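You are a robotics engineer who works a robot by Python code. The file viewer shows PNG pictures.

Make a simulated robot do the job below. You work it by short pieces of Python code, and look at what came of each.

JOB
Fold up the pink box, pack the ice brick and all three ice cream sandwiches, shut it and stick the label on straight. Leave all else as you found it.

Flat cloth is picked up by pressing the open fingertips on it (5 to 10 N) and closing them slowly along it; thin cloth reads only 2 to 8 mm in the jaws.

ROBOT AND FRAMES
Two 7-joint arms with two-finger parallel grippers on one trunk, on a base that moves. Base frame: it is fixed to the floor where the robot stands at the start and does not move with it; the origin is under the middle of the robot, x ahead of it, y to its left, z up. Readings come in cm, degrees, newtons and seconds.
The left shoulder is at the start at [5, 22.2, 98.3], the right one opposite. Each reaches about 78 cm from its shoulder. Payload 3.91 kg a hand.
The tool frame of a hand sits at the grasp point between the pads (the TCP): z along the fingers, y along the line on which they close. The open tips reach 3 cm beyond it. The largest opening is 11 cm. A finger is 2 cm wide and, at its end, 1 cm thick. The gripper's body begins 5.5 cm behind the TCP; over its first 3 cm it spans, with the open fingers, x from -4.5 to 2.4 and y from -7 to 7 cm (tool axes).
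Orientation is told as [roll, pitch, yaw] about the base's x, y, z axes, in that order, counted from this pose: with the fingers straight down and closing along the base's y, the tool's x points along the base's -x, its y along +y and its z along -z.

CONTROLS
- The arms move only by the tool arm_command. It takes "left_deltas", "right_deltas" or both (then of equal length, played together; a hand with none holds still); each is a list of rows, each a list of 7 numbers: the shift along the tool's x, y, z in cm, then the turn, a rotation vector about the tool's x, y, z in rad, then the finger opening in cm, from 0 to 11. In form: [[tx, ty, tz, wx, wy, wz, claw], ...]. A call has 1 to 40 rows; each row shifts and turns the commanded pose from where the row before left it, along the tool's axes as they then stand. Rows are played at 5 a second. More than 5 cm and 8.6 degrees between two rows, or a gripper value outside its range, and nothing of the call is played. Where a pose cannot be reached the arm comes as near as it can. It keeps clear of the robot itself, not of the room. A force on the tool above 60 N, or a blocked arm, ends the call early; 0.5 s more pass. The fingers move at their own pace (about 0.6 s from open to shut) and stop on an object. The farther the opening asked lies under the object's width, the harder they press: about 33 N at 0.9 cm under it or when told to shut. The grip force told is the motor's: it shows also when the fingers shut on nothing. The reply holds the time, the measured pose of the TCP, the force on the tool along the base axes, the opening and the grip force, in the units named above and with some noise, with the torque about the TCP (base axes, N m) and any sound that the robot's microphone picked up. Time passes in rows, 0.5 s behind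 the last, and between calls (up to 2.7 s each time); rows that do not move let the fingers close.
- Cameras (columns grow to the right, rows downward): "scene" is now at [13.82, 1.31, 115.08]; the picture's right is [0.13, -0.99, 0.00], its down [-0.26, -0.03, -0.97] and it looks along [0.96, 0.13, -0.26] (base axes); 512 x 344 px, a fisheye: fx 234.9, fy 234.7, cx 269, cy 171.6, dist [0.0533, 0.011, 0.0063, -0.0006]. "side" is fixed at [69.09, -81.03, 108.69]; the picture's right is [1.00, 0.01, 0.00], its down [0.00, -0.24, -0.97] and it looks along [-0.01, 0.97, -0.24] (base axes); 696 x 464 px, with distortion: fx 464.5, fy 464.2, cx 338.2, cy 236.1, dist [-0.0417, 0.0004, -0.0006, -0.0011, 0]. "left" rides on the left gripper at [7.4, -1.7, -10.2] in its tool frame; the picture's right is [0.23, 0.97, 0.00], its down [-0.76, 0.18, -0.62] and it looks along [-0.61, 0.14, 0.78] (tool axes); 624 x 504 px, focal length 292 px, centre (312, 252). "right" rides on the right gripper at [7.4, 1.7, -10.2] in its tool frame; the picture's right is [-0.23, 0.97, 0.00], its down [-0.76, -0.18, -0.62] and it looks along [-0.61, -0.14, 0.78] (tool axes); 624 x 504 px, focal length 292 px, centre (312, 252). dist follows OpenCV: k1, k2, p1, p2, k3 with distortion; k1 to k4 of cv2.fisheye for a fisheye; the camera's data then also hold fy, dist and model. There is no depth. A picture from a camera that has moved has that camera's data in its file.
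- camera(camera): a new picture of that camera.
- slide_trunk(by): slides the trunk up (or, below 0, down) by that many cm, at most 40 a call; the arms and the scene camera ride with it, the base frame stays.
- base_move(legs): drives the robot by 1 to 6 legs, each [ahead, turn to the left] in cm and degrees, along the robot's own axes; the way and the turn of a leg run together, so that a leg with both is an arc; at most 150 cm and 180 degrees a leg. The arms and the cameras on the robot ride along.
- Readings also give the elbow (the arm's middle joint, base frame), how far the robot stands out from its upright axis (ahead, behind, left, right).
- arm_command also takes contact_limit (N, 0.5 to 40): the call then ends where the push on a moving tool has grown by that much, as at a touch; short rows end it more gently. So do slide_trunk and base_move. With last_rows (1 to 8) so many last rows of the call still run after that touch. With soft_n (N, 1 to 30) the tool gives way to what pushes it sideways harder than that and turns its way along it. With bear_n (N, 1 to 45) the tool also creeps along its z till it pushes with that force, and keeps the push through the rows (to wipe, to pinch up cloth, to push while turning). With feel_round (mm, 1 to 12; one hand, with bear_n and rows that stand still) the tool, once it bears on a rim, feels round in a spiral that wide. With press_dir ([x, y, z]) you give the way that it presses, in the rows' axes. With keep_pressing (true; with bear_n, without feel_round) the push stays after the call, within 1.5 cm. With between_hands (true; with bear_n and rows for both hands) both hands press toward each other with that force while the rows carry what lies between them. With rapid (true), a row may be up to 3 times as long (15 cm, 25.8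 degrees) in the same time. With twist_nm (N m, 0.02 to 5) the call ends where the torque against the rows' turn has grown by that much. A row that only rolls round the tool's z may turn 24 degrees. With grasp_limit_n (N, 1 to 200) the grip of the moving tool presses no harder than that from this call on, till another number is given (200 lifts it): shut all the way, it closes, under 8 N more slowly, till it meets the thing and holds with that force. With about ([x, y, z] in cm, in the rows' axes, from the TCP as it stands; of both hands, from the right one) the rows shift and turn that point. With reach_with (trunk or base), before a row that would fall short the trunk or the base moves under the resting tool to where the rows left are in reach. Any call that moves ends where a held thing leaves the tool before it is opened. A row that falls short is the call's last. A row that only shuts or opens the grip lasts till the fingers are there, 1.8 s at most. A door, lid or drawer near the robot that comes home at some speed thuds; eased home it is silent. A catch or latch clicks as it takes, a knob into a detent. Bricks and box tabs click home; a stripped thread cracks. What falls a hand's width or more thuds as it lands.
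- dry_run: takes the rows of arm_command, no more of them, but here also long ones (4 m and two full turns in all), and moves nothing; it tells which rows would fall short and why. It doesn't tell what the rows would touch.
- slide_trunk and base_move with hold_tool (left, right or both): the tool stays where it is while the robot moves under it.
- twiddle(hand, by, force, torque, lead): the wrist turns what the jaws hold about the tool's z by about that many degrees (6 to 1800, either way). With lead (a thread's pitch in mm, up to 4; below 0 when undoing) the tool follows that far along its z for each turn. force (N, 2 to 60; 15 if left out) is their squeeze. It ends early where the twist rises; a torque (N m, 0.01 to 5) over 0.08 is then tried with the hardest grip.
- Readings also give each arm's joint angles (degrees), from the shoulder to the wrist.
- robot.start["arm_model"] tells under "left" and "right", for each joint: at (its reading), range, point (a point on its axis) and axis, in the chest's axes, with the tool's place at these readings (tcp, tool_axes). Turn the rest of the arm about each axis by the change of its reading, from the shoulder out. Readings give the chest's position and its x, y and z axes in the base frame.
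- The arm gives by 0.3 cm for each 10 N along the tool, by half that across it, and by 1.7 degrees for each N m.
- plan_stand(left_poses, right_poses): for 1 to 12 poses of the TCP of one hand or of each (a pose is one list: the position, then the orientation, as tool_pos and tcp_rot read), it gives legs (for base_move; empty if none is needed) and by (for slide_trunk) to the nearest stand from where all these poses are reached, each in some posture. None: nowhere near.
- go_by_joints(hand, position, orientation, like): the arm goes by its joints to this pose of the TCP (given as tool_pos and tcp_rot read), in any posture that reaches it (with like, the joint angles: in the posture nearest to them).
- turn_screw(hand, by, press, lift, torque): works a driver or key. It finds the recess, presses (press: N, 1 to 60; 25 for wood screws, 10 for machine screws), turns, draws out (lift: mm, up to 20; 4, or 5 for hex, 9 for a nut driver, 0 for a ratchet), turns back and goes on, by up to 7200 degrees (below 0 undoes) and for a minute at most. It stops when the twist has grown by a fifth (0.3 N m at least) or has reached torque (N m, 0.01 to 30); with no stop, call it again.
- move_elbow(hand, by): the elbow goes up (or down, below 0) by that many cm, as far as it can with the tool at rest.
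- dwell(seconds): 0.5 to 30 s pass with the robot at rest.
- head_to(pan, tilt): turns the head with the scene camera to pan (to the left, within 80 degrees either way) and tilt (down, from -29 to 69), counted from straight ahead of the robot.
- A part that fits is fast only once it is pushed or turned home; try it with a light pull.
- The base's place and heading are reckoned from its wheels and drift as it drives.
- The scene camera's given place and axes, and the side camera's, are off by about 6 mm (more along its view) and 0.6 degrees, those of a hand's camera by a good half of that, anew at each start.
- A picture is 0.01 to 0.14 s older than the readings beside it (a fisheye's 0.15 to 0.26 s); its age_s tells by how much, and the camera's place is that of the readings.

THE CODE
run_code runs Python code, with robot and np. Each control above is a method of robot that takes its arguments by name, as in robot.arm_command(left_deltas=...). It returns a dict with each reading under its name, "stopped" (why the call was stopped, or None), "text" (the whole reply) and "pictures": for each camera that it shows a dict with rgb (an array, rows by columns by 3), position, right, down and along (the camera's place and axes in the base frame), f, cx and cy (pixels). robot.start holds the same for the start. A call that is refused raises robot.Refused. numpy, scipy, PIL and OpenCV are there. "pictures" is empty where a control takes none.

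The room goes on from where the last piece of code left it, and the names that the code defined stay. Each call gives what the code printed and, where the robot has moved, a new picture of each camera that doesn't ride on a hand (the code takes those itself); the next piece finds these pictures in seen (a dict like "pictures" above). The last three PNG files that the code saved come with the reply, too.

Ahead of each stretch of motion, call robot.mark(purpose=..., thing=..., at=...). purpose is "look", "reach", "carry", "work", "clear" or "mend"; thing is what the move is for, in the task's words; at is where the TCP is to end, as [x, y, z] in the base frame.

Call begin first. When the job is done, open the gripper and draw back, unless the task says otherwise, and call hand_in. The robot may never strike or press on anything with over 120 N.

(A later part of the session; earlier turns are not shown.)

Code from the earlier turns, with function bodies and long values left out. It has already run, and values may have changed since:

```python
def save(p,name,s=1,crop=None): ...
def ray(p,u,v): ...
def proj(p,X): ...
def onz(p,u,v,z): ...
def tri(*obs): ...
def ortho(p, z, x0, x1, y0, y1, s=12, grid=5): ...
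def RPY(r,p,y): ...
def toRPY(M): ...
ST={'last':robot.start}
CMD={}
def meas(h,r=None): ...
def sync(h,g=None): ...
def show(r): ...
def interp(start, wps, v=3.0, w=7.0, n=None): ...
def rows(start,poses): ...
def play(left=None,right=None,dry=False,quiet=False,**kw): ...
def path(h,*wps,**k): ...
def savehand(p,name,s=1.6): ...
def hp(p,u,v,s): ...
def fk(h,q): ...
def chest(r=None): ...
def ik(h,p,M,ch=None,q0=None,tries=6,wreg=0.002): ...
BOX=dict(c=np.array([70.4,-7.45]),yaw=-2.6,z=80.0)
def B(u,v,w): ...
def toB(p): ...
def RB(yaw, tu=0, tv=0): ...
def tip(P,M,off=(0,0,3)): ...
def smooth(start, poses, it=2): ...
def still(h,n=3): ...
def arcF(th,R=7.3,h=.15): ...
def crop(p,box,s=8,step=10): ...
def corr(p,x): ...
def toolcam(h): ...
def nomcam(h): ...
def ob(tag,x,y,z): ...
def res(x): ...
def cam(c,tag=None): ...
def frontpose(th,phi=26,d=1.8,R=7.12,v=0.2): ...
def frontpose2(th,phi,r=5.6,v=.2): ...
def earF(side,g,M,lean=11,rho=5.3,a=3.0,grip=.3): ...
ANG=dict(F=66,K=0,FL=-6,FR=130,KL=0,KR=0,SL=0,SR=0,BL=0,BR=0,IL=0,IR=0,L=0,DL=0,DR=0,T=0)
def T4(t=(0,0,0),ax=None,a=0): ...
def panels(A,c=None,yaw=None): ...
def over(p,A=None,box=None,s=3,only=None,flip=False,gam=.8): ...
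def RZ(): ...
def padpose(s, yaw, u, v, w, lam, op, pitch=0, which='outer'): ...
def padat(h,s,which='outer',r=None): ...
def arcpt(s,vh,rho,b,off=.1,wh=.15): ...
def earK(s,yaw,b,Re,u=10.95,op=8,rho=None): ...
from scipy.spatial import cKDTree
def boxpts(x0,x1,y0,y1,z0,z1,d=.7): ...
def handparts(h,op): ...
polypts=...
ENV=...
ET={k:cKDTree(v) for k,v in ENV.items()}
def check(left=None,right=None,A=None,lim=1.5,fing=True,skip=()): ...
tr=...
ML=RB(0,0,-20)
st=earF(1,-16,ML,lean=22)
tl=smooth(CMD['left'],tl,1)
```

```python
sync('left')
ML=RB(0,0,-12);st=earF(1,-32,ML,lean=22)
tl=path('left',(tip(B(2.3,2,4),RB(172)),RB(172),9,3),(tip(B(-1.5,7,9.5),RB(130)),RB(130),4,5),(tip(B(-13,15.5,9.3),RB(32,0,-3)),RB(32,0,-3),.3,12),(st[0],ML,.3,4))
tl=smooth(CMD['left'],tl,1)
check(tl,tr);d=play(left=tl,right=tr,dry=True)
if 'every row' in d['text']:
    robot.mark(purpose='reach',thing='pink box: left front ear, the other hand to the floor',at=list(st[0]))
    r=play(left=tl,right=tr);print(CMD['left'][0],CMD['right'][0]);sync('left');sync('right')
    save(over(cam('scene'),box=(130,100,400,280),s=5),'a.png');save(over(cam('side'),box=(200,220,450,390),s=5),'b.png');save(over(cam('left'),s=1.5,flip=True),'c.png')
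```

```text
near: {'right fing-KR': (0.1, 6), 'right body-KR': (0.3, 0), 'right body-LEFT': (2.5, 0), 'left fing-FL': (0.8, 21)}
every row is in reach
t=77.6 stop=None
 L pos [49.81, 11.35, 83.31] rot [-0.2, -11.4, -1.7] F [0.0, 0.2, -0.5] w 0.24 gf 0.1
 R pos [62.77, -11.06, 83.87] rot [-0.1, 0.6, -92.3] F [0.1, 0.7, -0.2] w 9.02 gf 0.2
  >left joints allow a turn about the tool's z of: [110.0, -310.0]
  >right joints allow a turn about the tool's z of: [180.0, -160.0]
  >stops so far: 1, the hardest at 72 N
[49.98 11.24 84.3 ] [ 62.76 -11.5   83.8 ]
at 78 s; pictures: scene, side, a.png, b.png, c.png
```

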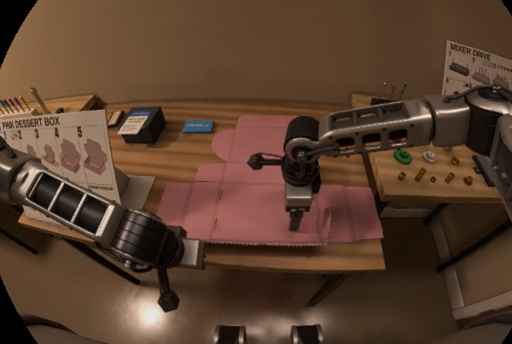

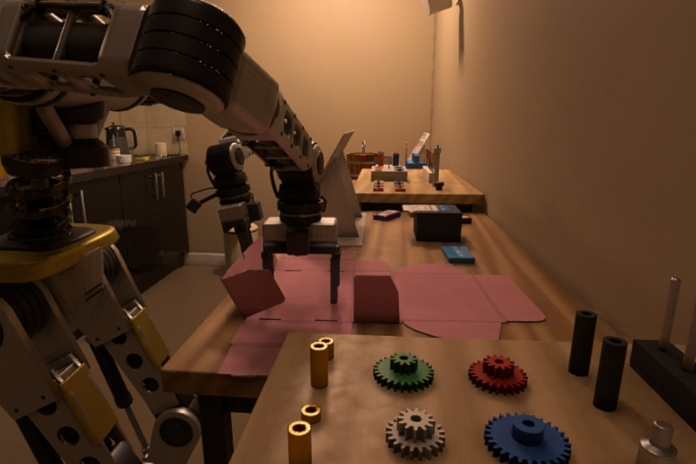

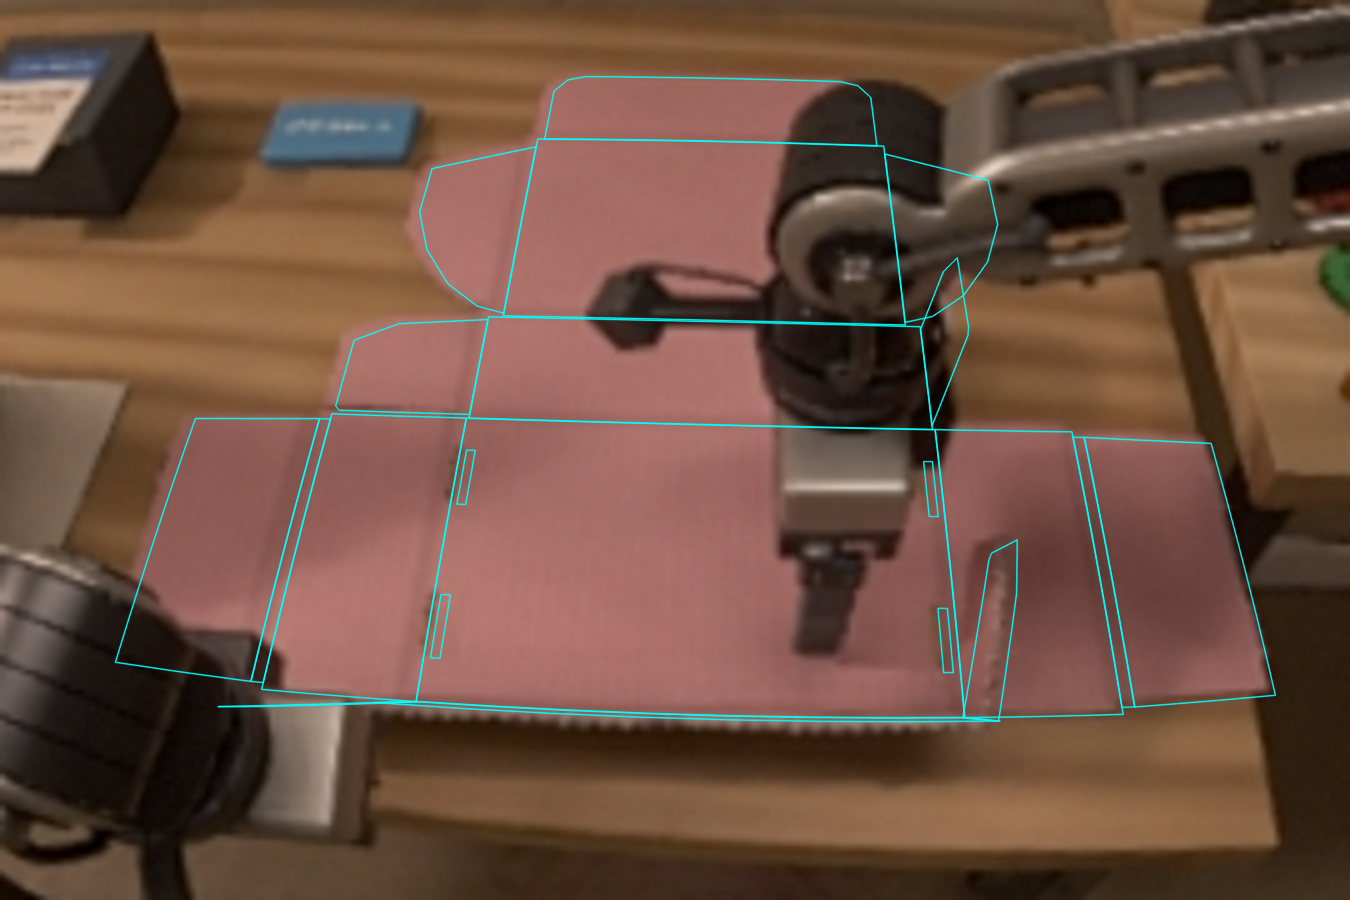

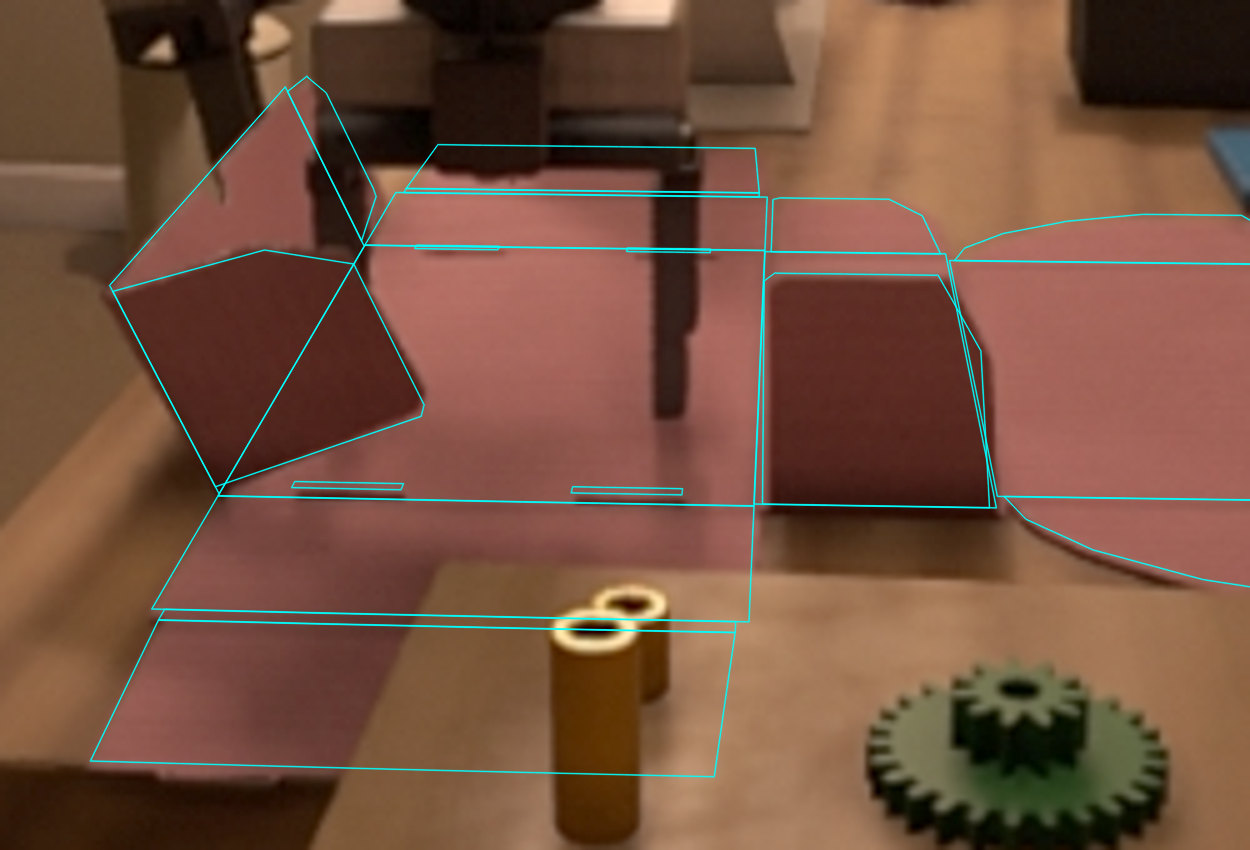

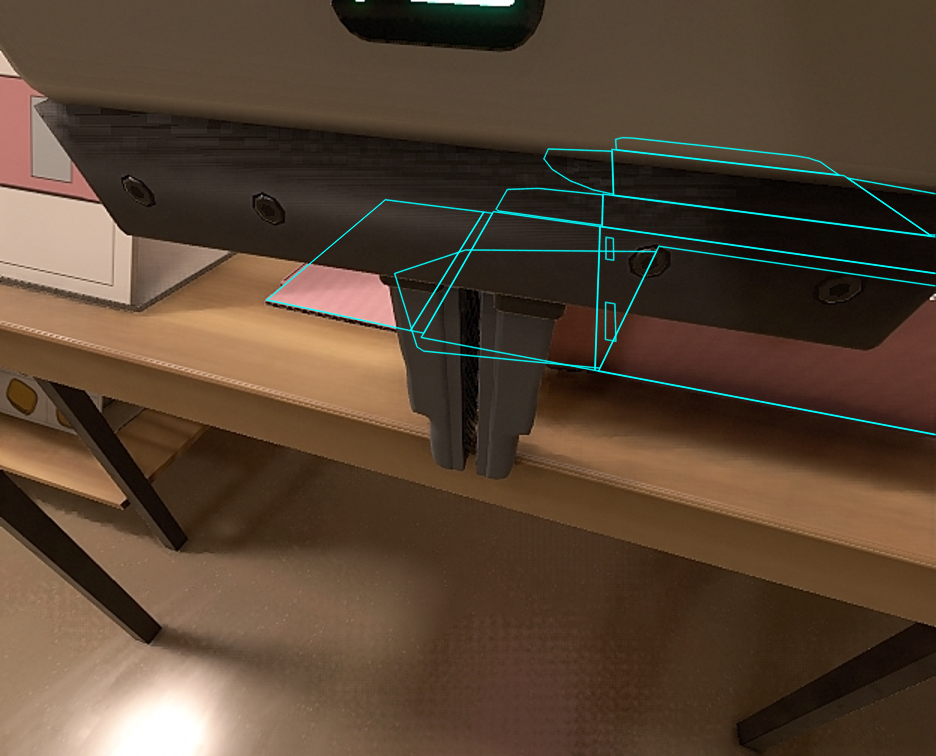

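```python
def sync(h,g=None,comp=False):
    p,M=meas(h)
    if comp:
        F=M.T@np.array(ST['last'][h+'_force']);p=p-M@(F*np.array([.02,.02,.036]))
    CMD[h]=[p,M,CMD[h][2] if g is None else g]
print(ST['last']['left_elbow'])
robot.mark(purpose='work',thing='pink box: fold the left front ear in',at=list(earF(1,168,ML,lean=24)[0]))
r=play(right=still('right',5),bear_n=24,keep_pressing=True,quiet=True);print(r['right_force'],r['right_tool_pos']);sync('right',comp=True)
seq=((-16,21),(2,18),(20,16),(38,15),(56,15),(74,17),(92,19),(108,21),(122,22),(136,23),(148,24),(158,24),(166,24),(169,24),(169,24))
tl=[earF(1,g,ML,lean=l) for g,l in seq]
check(tl,None,skip=('FL',));play(left=tl,dry=True)
r=play(left=tl);ANG.update(FL=165,F=64)
save(over(cam('right'),s=1.5),'a.png');save(over(cam('left'),s=1.5,flip=True),'b.png');save(over(cam('scene'),box=(130,100,400,280),s=5),'c.png')
```

```text
[49.4, 37.46, 114.04]
[-2.6, -5.5, 25.0] [62.76, -11.03, 83.25]
near: {'left fing-F': (1.4, 14)}
every row is in reach
t=82.6 stop=None
 L pos [55.56, 2.32, 86.75] rot [0.1, -12.3, -2.4] F [0.7, -0.4, 0.3] w 0.25 gf 0.3
 R pos [62.76, -11.02, 83.25] rot [0.0, 0.5, -92.2] F [-1.7, -4.3, 24.4] w 8.99 gf 0.0
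  >left joints allow a turn about the tool's z of: [110.0, -290.0]
  >stops so far: 1, the hardest at 72 N
at 83 s; pictures: scene, side, a.png, b.png, c.png
```

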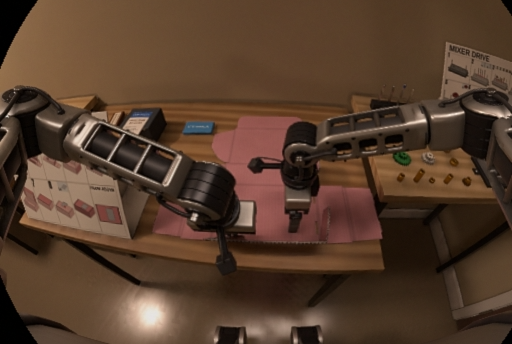

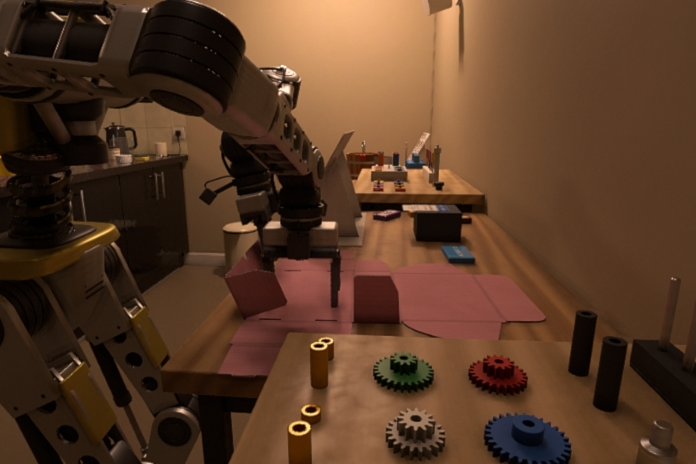

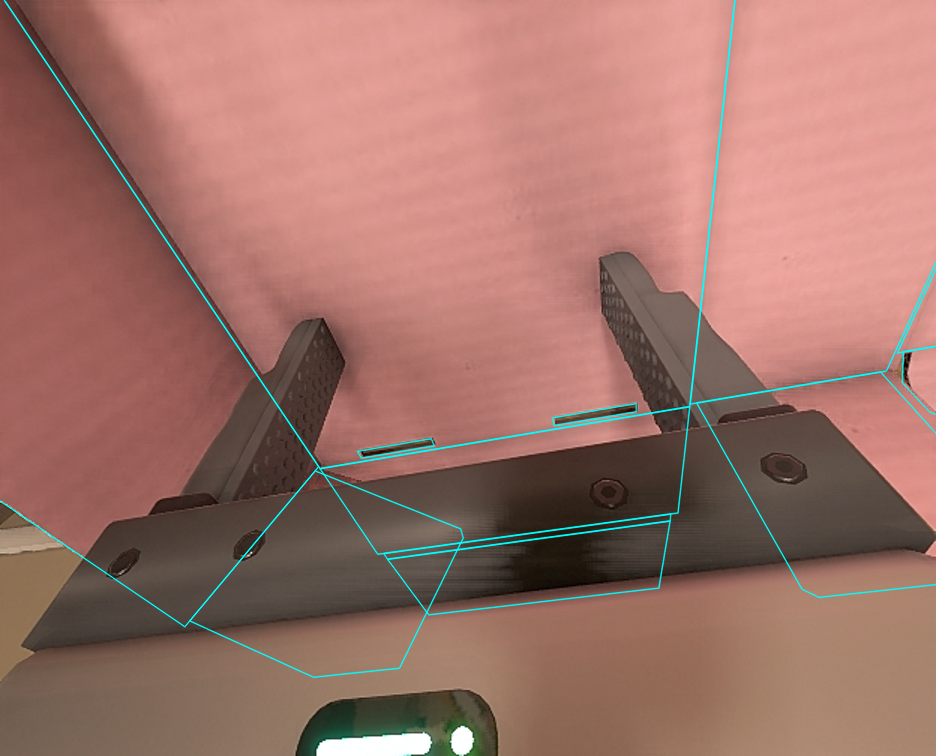

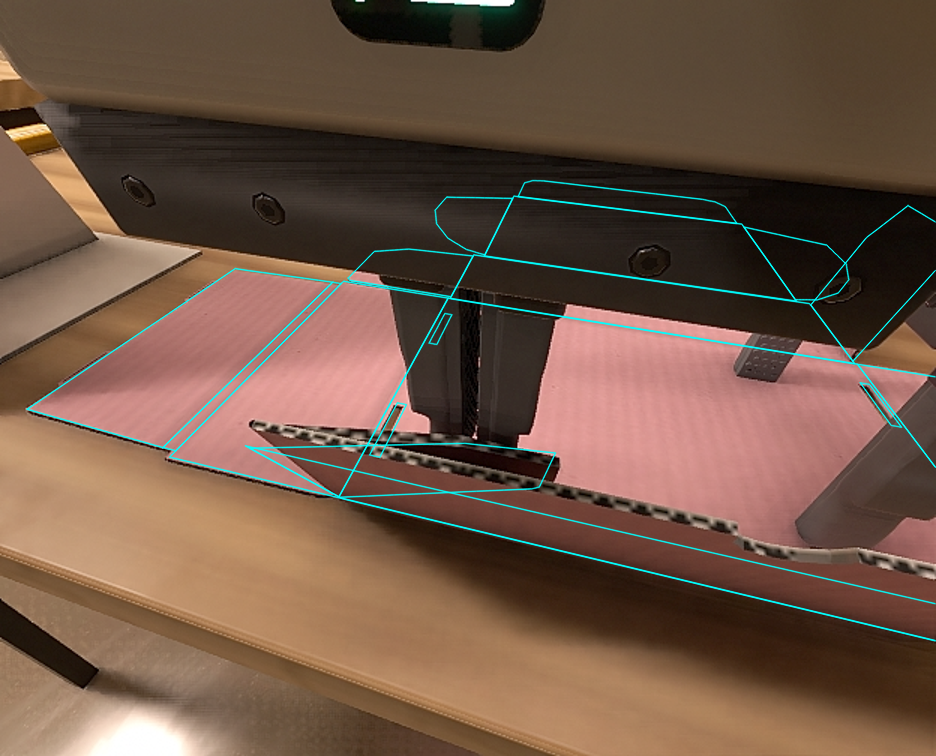

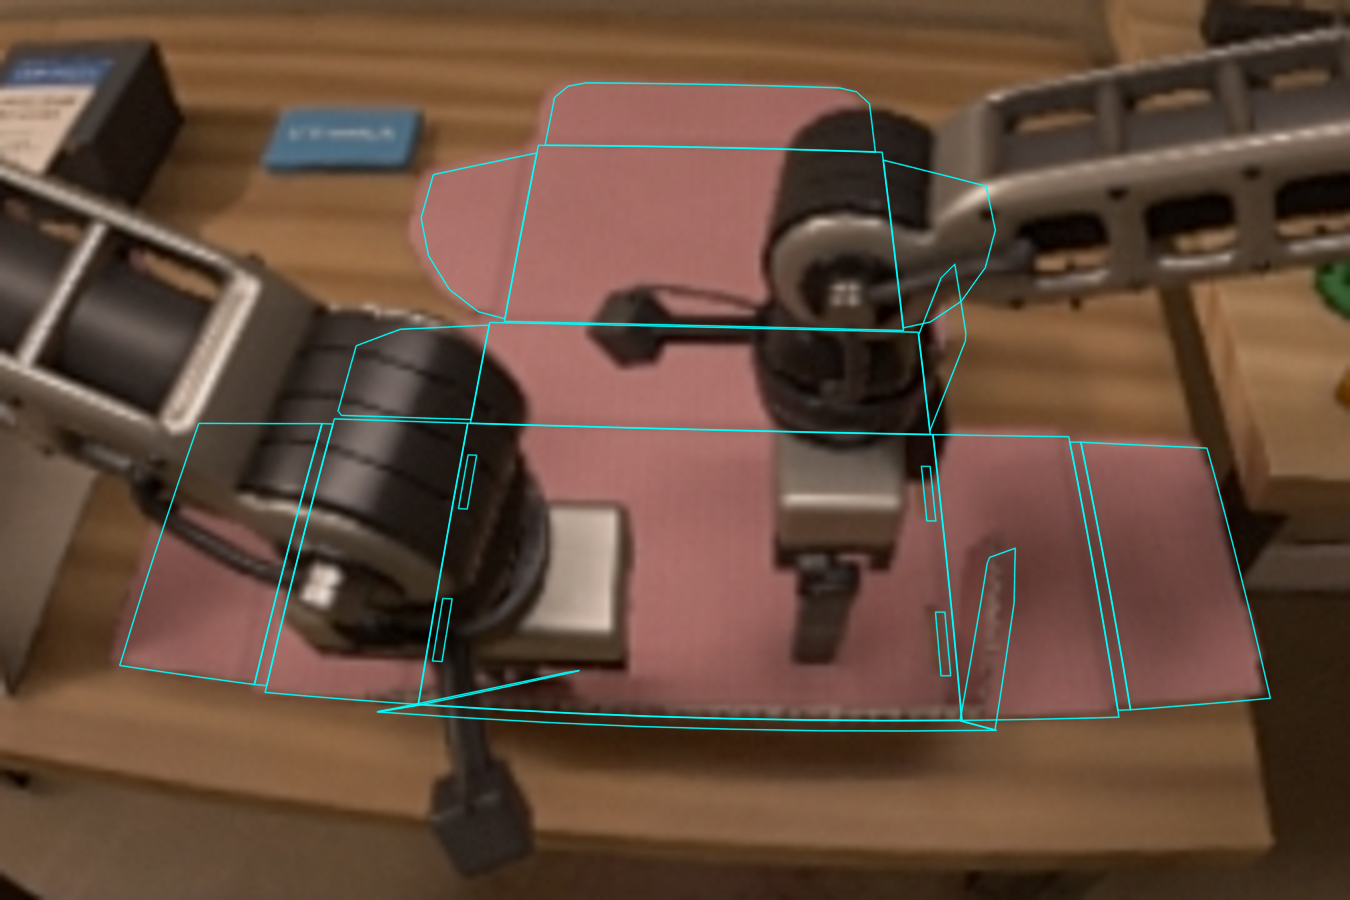

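```python
ANG.update(FL=83,F=66)
tl=[earF(1,g,ML,lean=l) for g,l in ((152,24),(130,23),(108,23),(86,23))]
tl+=interp(tl[-1],[(tip(B(-3,18,3.8),RB(0,0,-8)),RB(0,0,-8),1.5,2),padpose(1,0,0,27.6,2.2,2.5,7)+(3,),padpose(1,0,0,28.1,.5,3,8)+(2,),padpose(1,0,0,27.9,-.08,3,8)+(2,),padpose(1,0,0,27.6,-.08,3,8)+(2,)])
check(tl,None,skip=('FL',));d=play(left=tl,dry=True)
robot.mark(purpose='reach',thing='pink box: left side wall',at=list(tl[-1][0]))
r=play(left=tl);print(padat('left',1),r['left_elbow'])
save(over(cam('left'),s=1.5,flip=True),'b.png');save(over(cam('scene'),box=(60,100,400,280),s=4),'c.png')
```

```text
near: {'left body-card': (1.1, 9)}
every row is in reach
t=85.8 stop=None
 L pos [63.96, 18.68, 83.24] rot [-2.3, -0.1, -2.4] F [-1.2, 2.6, 3.6] w 8.05 gf 1.9
 R pos [62.76, -11.02, 83.25] rot [0.0, 0.5, -92.2] F [-1.4, -5.3, 24.9] w 8.99 gf 0.1
  >left joints allow a turn about the tool's z of: [40.0, -300.0]
  >stops so far: 1, the hardest at 72 N
[ 0.09 27.6   0.08] [48.45, 38.55, 116.55]
at 86 s; pictures: scene, side, b.png, c.png
```

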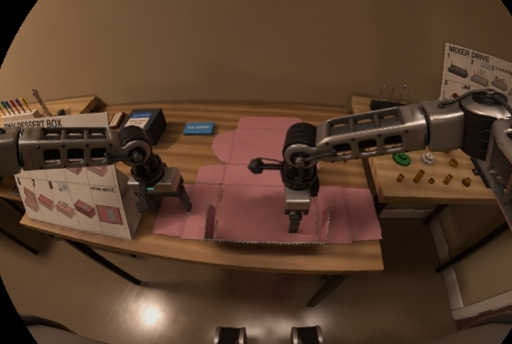

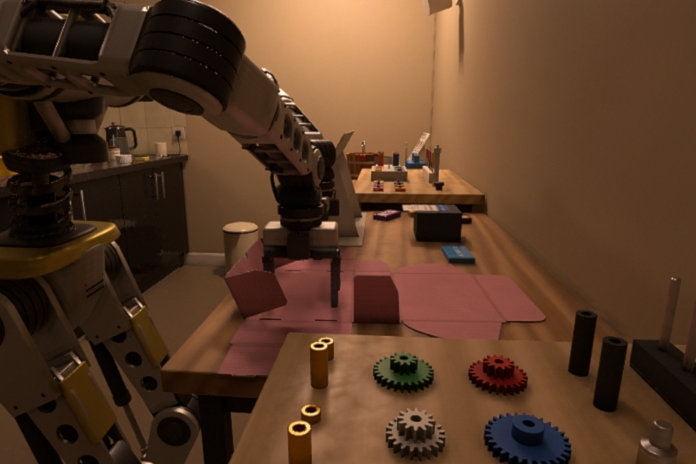

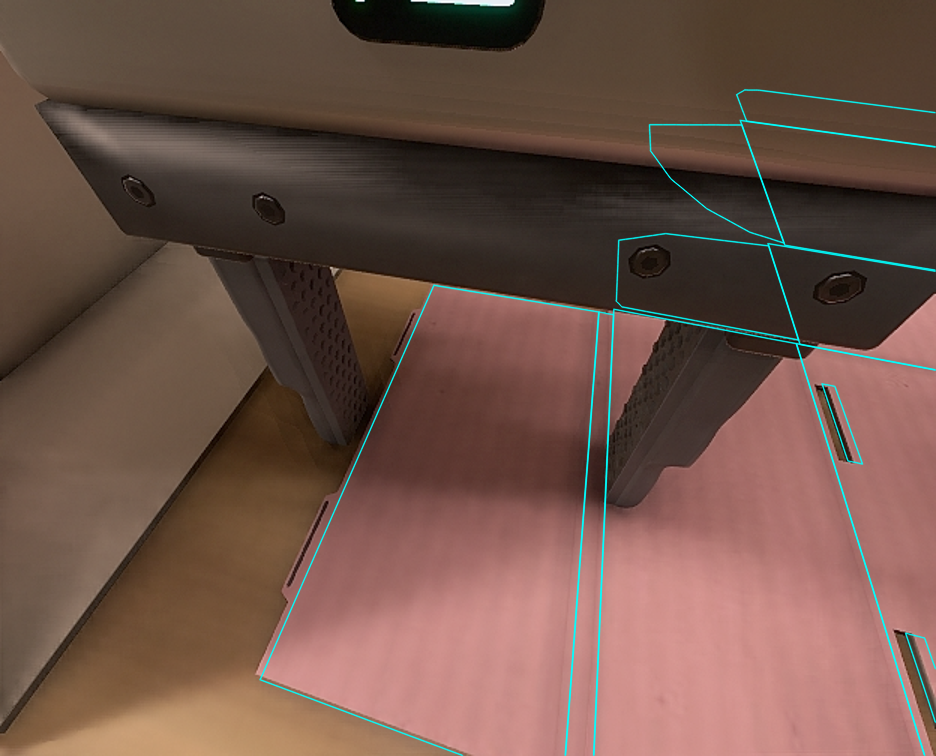

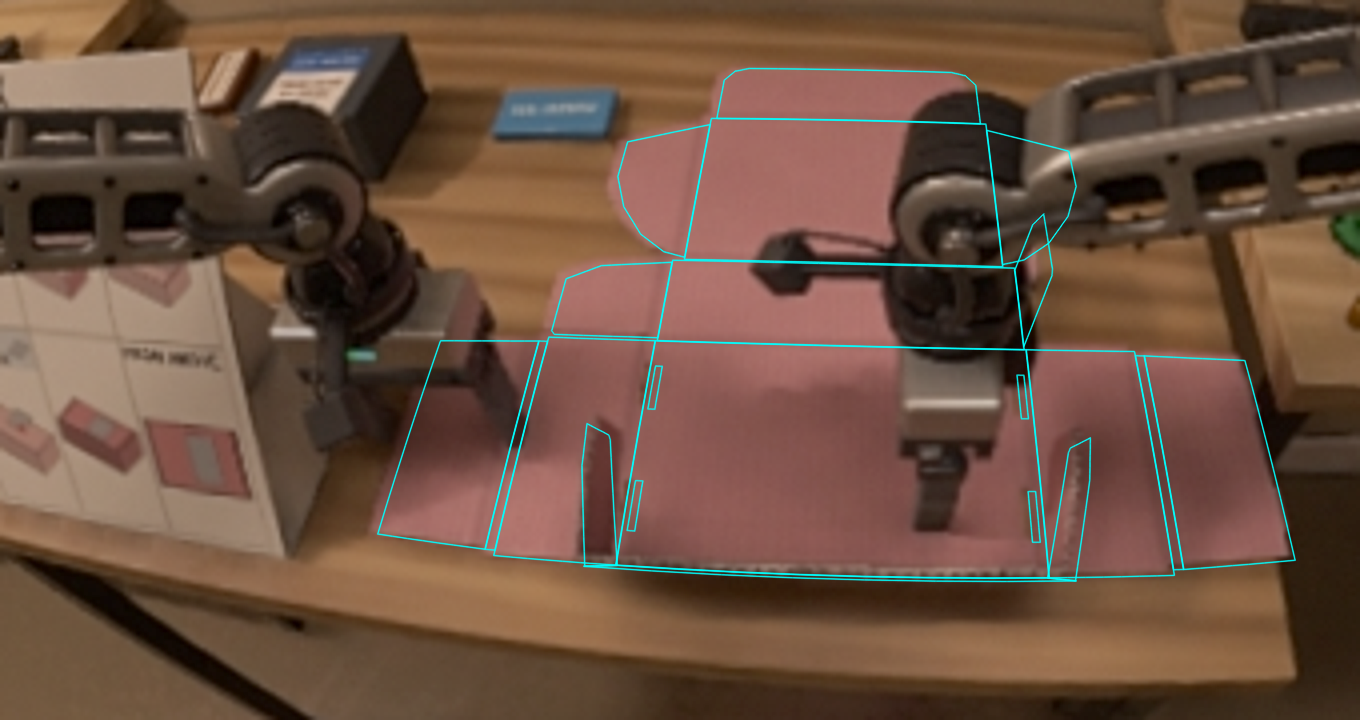

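```python
robot.mark(purpose='work',thing='pink box: break the left side wall crease',at=list(padpose(1,0,0,12.8,15,10,8)[0]))
r=play(left=still('left',4),bear_n=5.5,press_dir=[0,-1,0]);sync('left');pd=padat('left',1);print(pd)
ReS=pd[1]-12.22
def flapS(s,yaw,b,Re,u=0.05,op=8):
    e=np.interp(b,[0,3,20,55,90],[.03,.07,.16,.33,.4]);lam=np.interp(b,[0,25,85],[2.5,2.5,12])
    v,w=arcpt(s,12.22,Re-e,b);return padpose(s,yaw,u,v,w,lam,op)
tl=[flapS(1,0,b,ReS) for b in (.8,2,4.5,8,12,17,22,27,32)]
check(tl+[flapS(1,0,b,ReS) for b in (45,60,75,88)],None,skip=('FL',))
r=play(left=tl);print(padat('left',1))
ANG.update(SL=32);save(over(cam('left'),s=1.5,flip=True),'b.png')
```

```text
t=86.9 stop=None
 L pos [63.99, 18.59, 83.08] rot [-2.4, -0.3, -2.4] F [-0.7, 3.3, 3.4] w 8.05 gf 1.2
 R pos [62.76, -11.01, 83.25] rot [0.0, 0.5, -92.2] F [-1.4, -3.8, 24.1] w 8.99 gf 0.1
  >left joints allow a turn about the tool's z of: [40.0, -300.0]
  >stops so far: 1, the hardest at 72 N
[ 0.14 27.51 -0.09]
near: {'right cam-LEFT': (0.6, 12)}
t=89.8 stop=None
 L pos [63.96, 16.09, 91.28] rot [-4.3, 0.4, -2.0] F [-0.4, 0.1, 0.6] w 8.04 gf 0.0
 R pos [62.76, -11.01, 83.25] rot [0.0, 0.5, -92.2] F [-1.6, -4.5, 23.9] w 8.99 gf 0.1
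  >left joints allow a turn about the tool's z of: [40.0, -300.0]
  >stops so far: 1, the hardest at 72 N
[ 0.14 24.89  7.99]
at 90 s; pictures: scene, side, b.png
```

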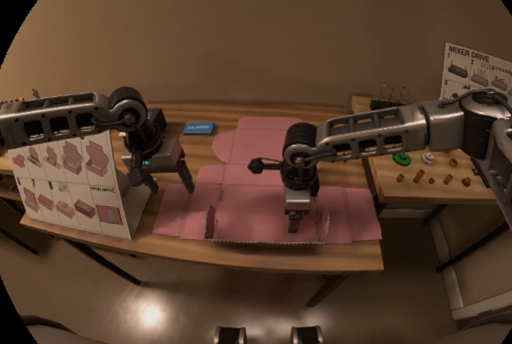

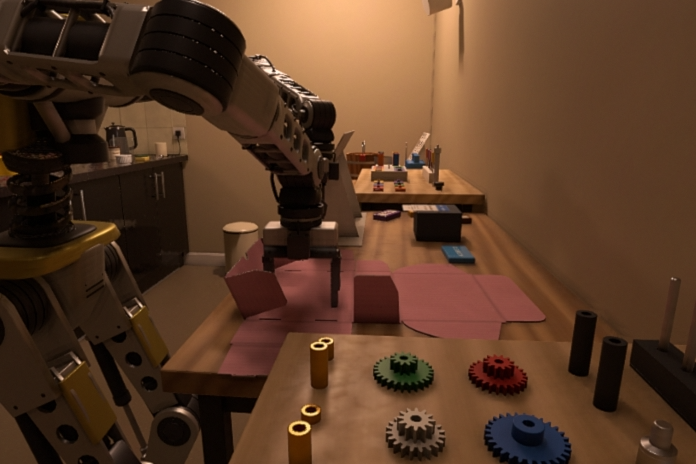

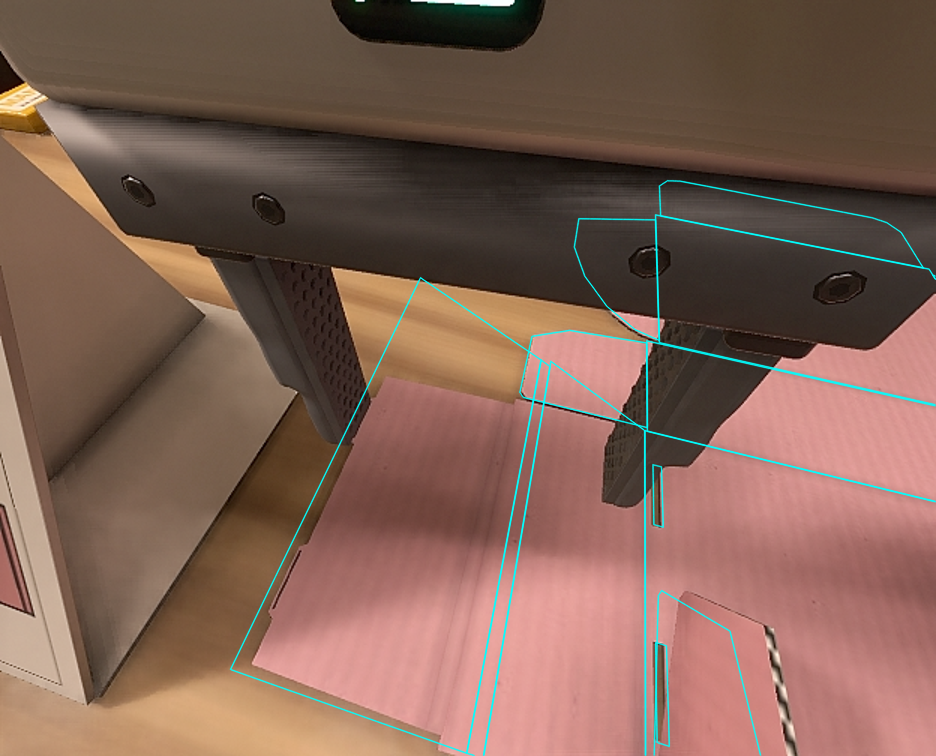

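```python
ANG.update(SL=0,FL=97);sync('left',8)
robot.mark(purpose='mend',thing='pink box: catch the left side wall edge again',at=list(padpose(1,0,0,27.5,0,3,8)[0]))
tl=path('left',padpose(1,0,0,27.3,2.5,2.5,8)+(2,),padpose(1,0,0,27.95,.6,2.5,8)+(2,),padpose(1,0,0,27.85,0,2.5,8)+(2,),padpose(1,0,0,27.4,0,2.5,8)+(2,))
r=play(left=tl+[tl[-1]]*2);print(padat('left',1))
save(crop(cam('left'),(350,170,450,270),9,step=1000)[::-1,::-1].copy(),'b.png')
```

```text
t=91.9 stop=None
 L pos [63.58, 18.56, 83.14] rot [-2.2, -0.3, -2.6] F [0.7, 0.1, 1.2] w 8.05 gf 0.3
 R pos [62.76, -11.01, 83.25] rot [0.0, 0.5, -92.2] F [-1.8, -4.2, 24.8] w 8.99 gf 0.1
  >left joints allow a turn about the tool's z of: [40.0, -300.0]
  >stops so far: 1, the hardest at 72 N
[-0.26 27.47 -0.01]
at 92 s; pictures: scene, side, b.png
```

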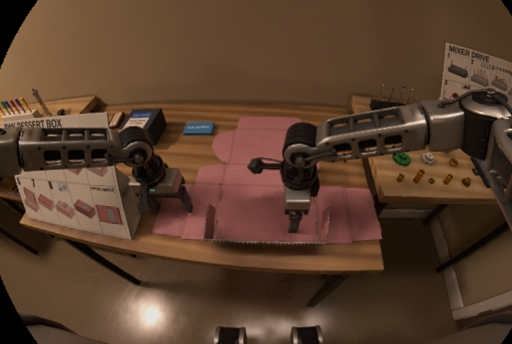

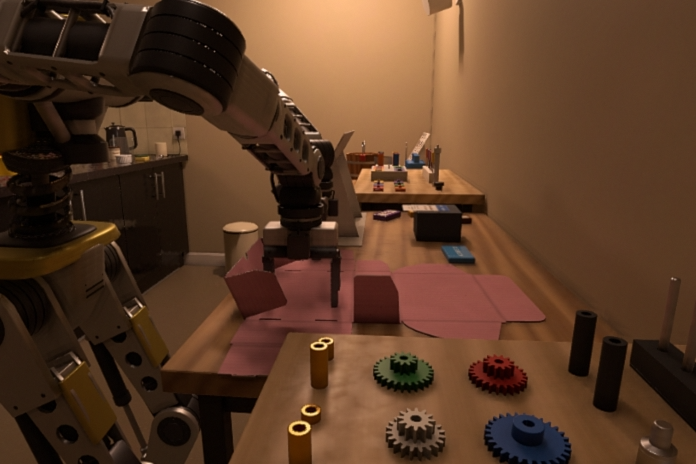

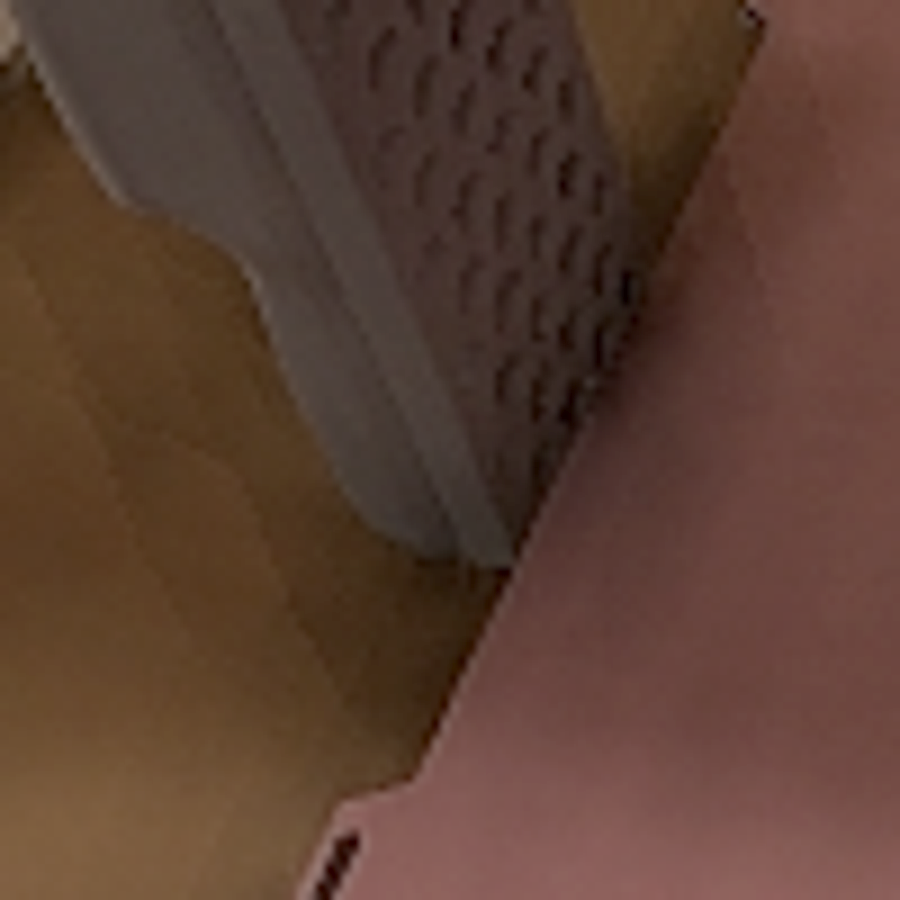

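```python
tl=path('left',padpose(1,0,0,27.15,0,2.5,8)+(2,));r=play(left=tl+[tl[-1]]*3);print(padat('left',1))
```

```text
t=93.0 stop=None
 L pos [63.59, 18.51, 83.12] rot [-2.1, -0.2, -2.3] F [-0.1, 3.6, 0.3] w 8.07 gf 1.9
 R pos [62.76, -11.01, 83.25] rot [0.0, 0.5, -92.2] F [-2.6, -3.6, 23.9] w 8.99 gf 0.1
  >left joints allow a turn about the tool's z of: [40.0, -300.0]
  >stops so far: 1, the hardest at 72 N
[-0.27 27.44 -0.03]
at 93 s; pictures: scene, side
```

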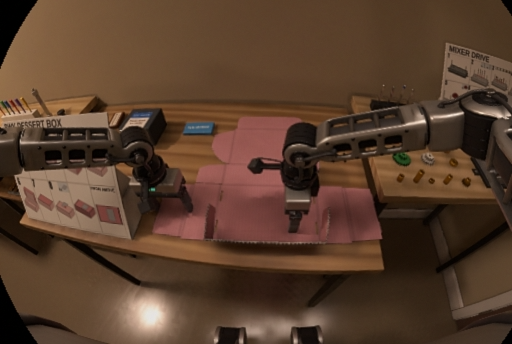

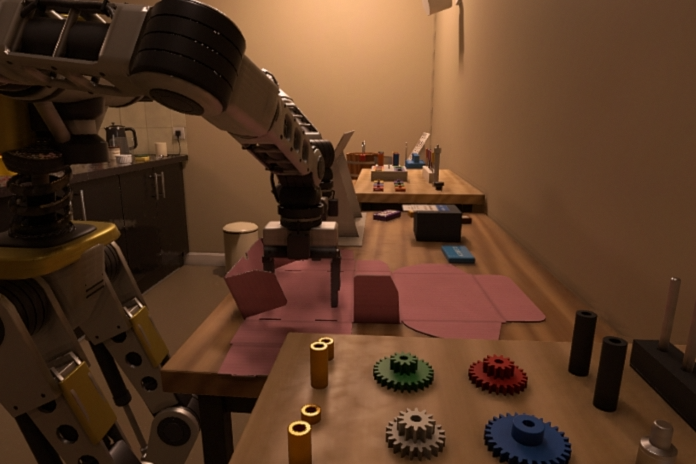

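```python
robot.mark(purpose='work',thing='pink box: break the left side wall crease',at=list(padpose(1,0,0,12.8,15,10,8)[0]))
def flapS(s,yaw,b,Re=15.23,u=0.0,op=8,e=None):
    e=np.interp(b,[0,20,55,90],[.5,.52,.5,.42]) if e is None else e;lam=np.interp(b,[0,25,85],[2.5,2.5,12])
    v,w=arcpt(s,12.22,Re-e,b);return padpose(s,yaw,u,v,w-.04,lam,op)
tl=[flapS(1,0,b) for b in (0,.6,1.8,4,7,11,15,19,19,19)]
r=play(left=tl);print(padat('left',1))
ANG.update(SL=19);save(over(cam('left'),s=1.5,flip=True),'b.png')
```

```text
t=95.1 stop=None
 L pos [63.56, 17.39, 87.9] rot [-2.1, -0.3, -2.3] F [0.1, 3.5, 0.3] w 8.08 gf 2.0
 R pos [62.77, -11.01, 83.25] rot [0.0, 0.5, -92.2] F [-1.2, -4.3, 24.6] w 8.99 gf 0.0
  >left joints allow a turn about the tool's z of: [40.0, -290.0]
  >stops so far: 1, the hardest at 72 N
[-0.25 26.32  4.75]
at 95 s; pictures: scene, side, b.png
```

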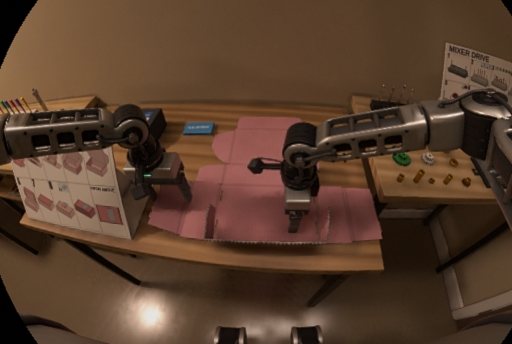

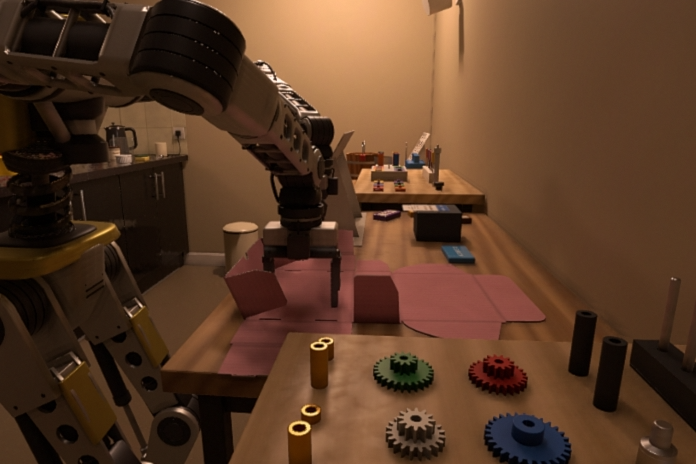

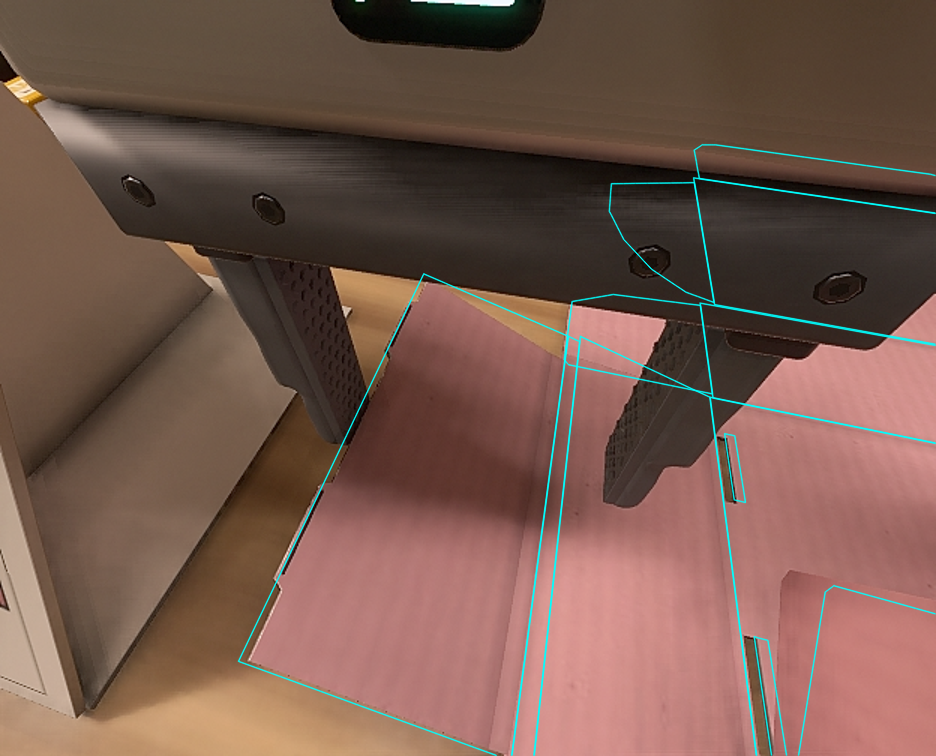

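```python
ANG.update(FL=90)
tl=[flapS(1,0,b,op=o,e=e) for b,o,e in ((23,8,.54),(29,8,.56),(36,8,.58),(44,7.6,.6),(52,7,.6),(60,6.4,.6),(68,5.8,.6),(76,5.3,.6),(83,5,.6),(89,5,.6),(92,5,.6),(92,5,.6))]
check(tl,None,skip=('FL','SL','BL','IL'))
r=play(left=tl);print(padat('left',1))
ANG.update(SL=80,BL=12,IL=12);save(over(cam('left'),s=1.5,flip=True),'b.png');save(over(cam('scene'),box=(130,100,400,280),s=5),'c.png')
```

```text
near: {'right cam-LEFT': (1.3, 10)}
t=97.7 stop=None
 L pos [63.08, 4.98, 98.24] rot [-11.9, -0.5, -2.2] F [0.4, 0.3, 0.4] w 5.00 gf 0.9
 R pos [62.77, -11.01, 83.25] rot [0.0, 0.5, -92.2] F [-1.5, -4.5, 25.1] w 8.99 gf 0.2
  >left joints allow a turn about the tool's z of: [50.0, -300.0]
  >stops so far: 1, the hardest at 72 N
[-0.26 11.8  14.79]
at 98 s; pictures: scene, side, b.png, c.png
```

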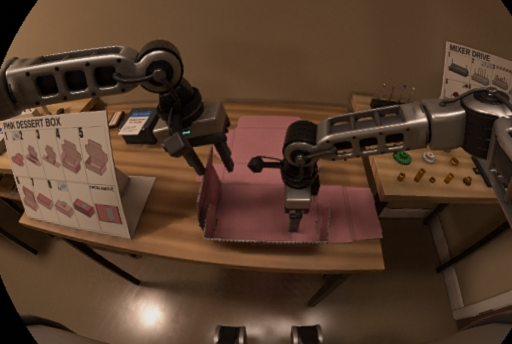

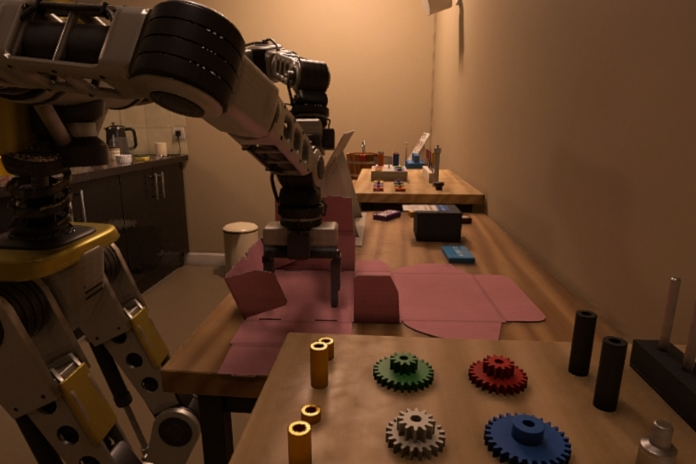

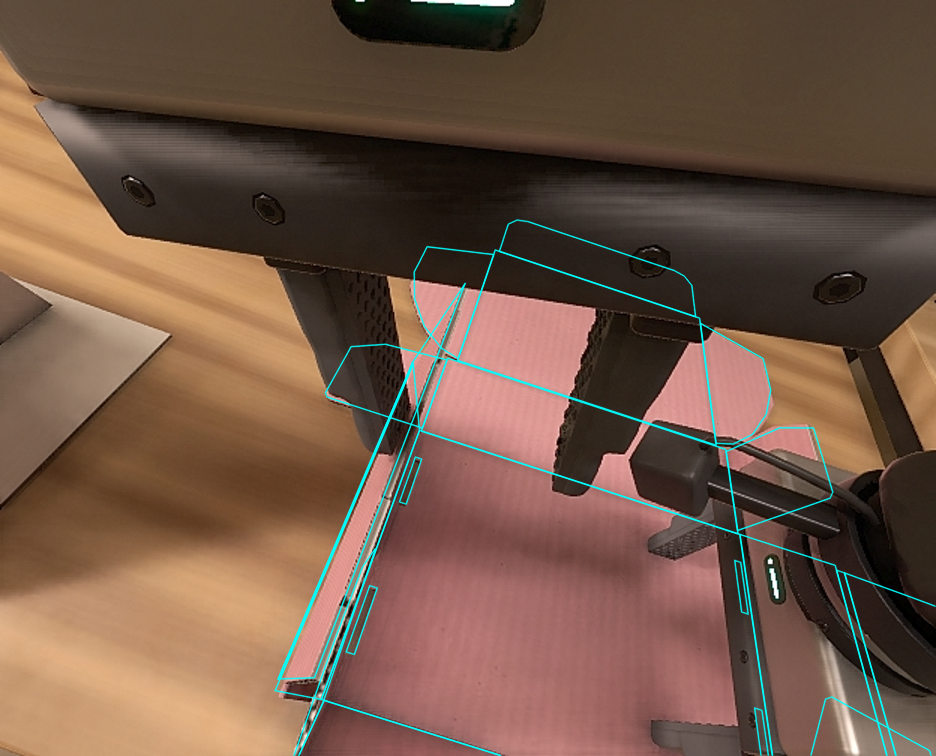

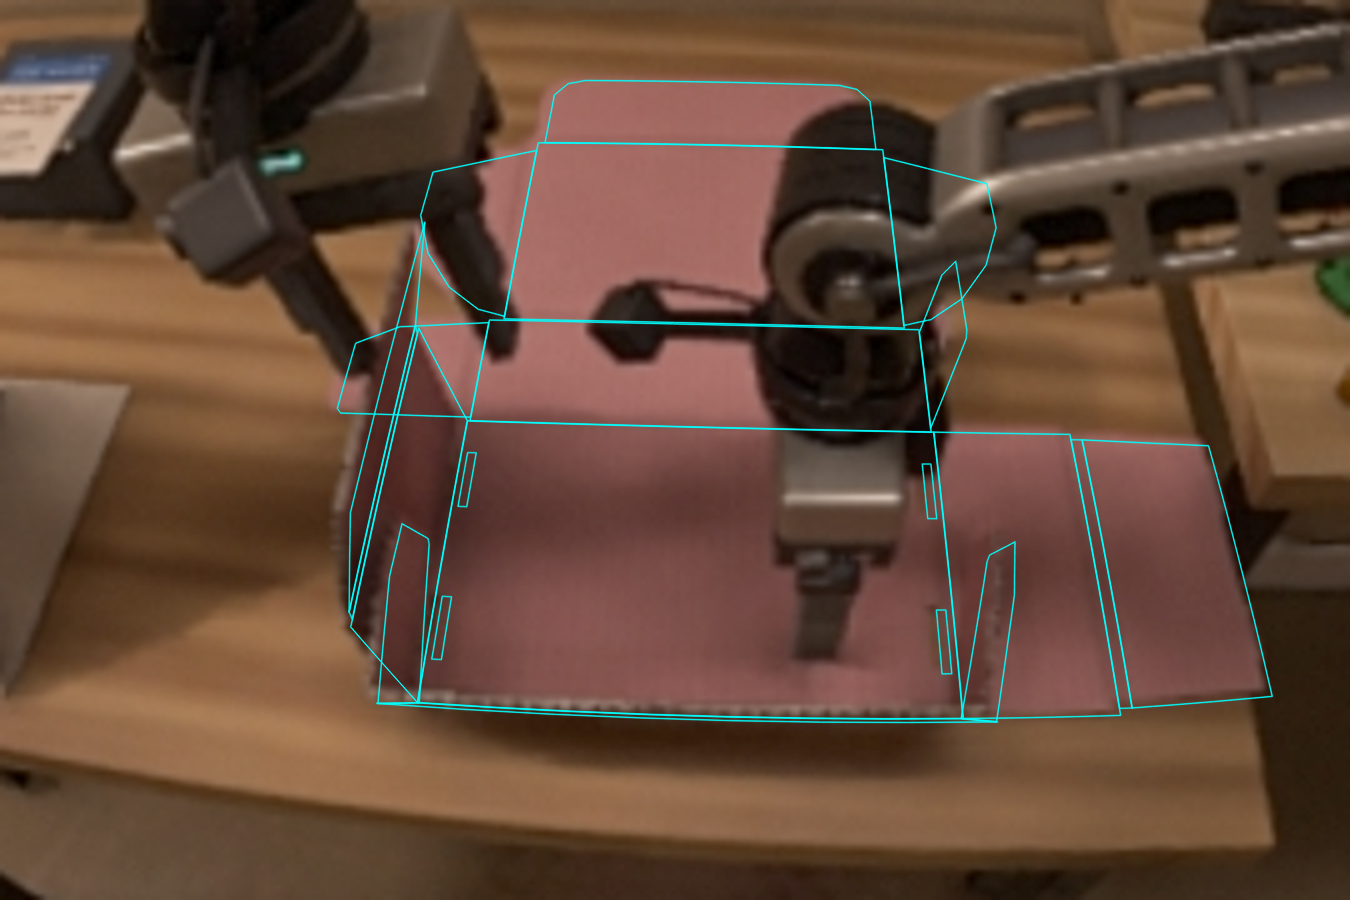

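```python
robot.mark(purpose='reach',thing='pink box: left back ear',at=list(padpose(1,0,11.6,19.6,0,3,8)[0]))
tl=[flapS(1,0,b,u=u,op=o,e=e) for b,u,o,e in ((85,.2,5,.9),(75,.9,5,1.2),(64,2.2,5.5,1.3),(54,4.2,6,1.3),(46,6.6,6.5,1.3),(39,9.2,7,1.3),(33,11.6,7.5,1.6))]
check(tl,None,skip=('FL','SL','BL','IL'))
r=play(left=tl);print(padat('left',1))
ANG.update(SL=30,BL=4,IL=4);save(over(cam('left'),s=1.5,flip=True),'b.png');save(over(cam('scene'),box=(130,100,400,280),s=5),'c.png')
```

```text
near: {}
t=99.6 stop=None
 L pos [75.24, 14.73, 90.77] rot [-3.6, -0.3, -2.3] F [-0.2, 0.1, -1.4] w 7.50 gf 0.0
 R pos [62.77, -11.01, 83.25] rot [0.0, 0.5, -92.2] F [-0.9, -4.3, 24.9] w 8.99 gf 0.1
  >left joints allow a turn about the tool's z of: [30.0, -320.0]
  >stops so far: 1, the hardest at 72 N
[11.52 23.73  7.54]
at 100 s; pictures: scene, side, b.png, c.png
```

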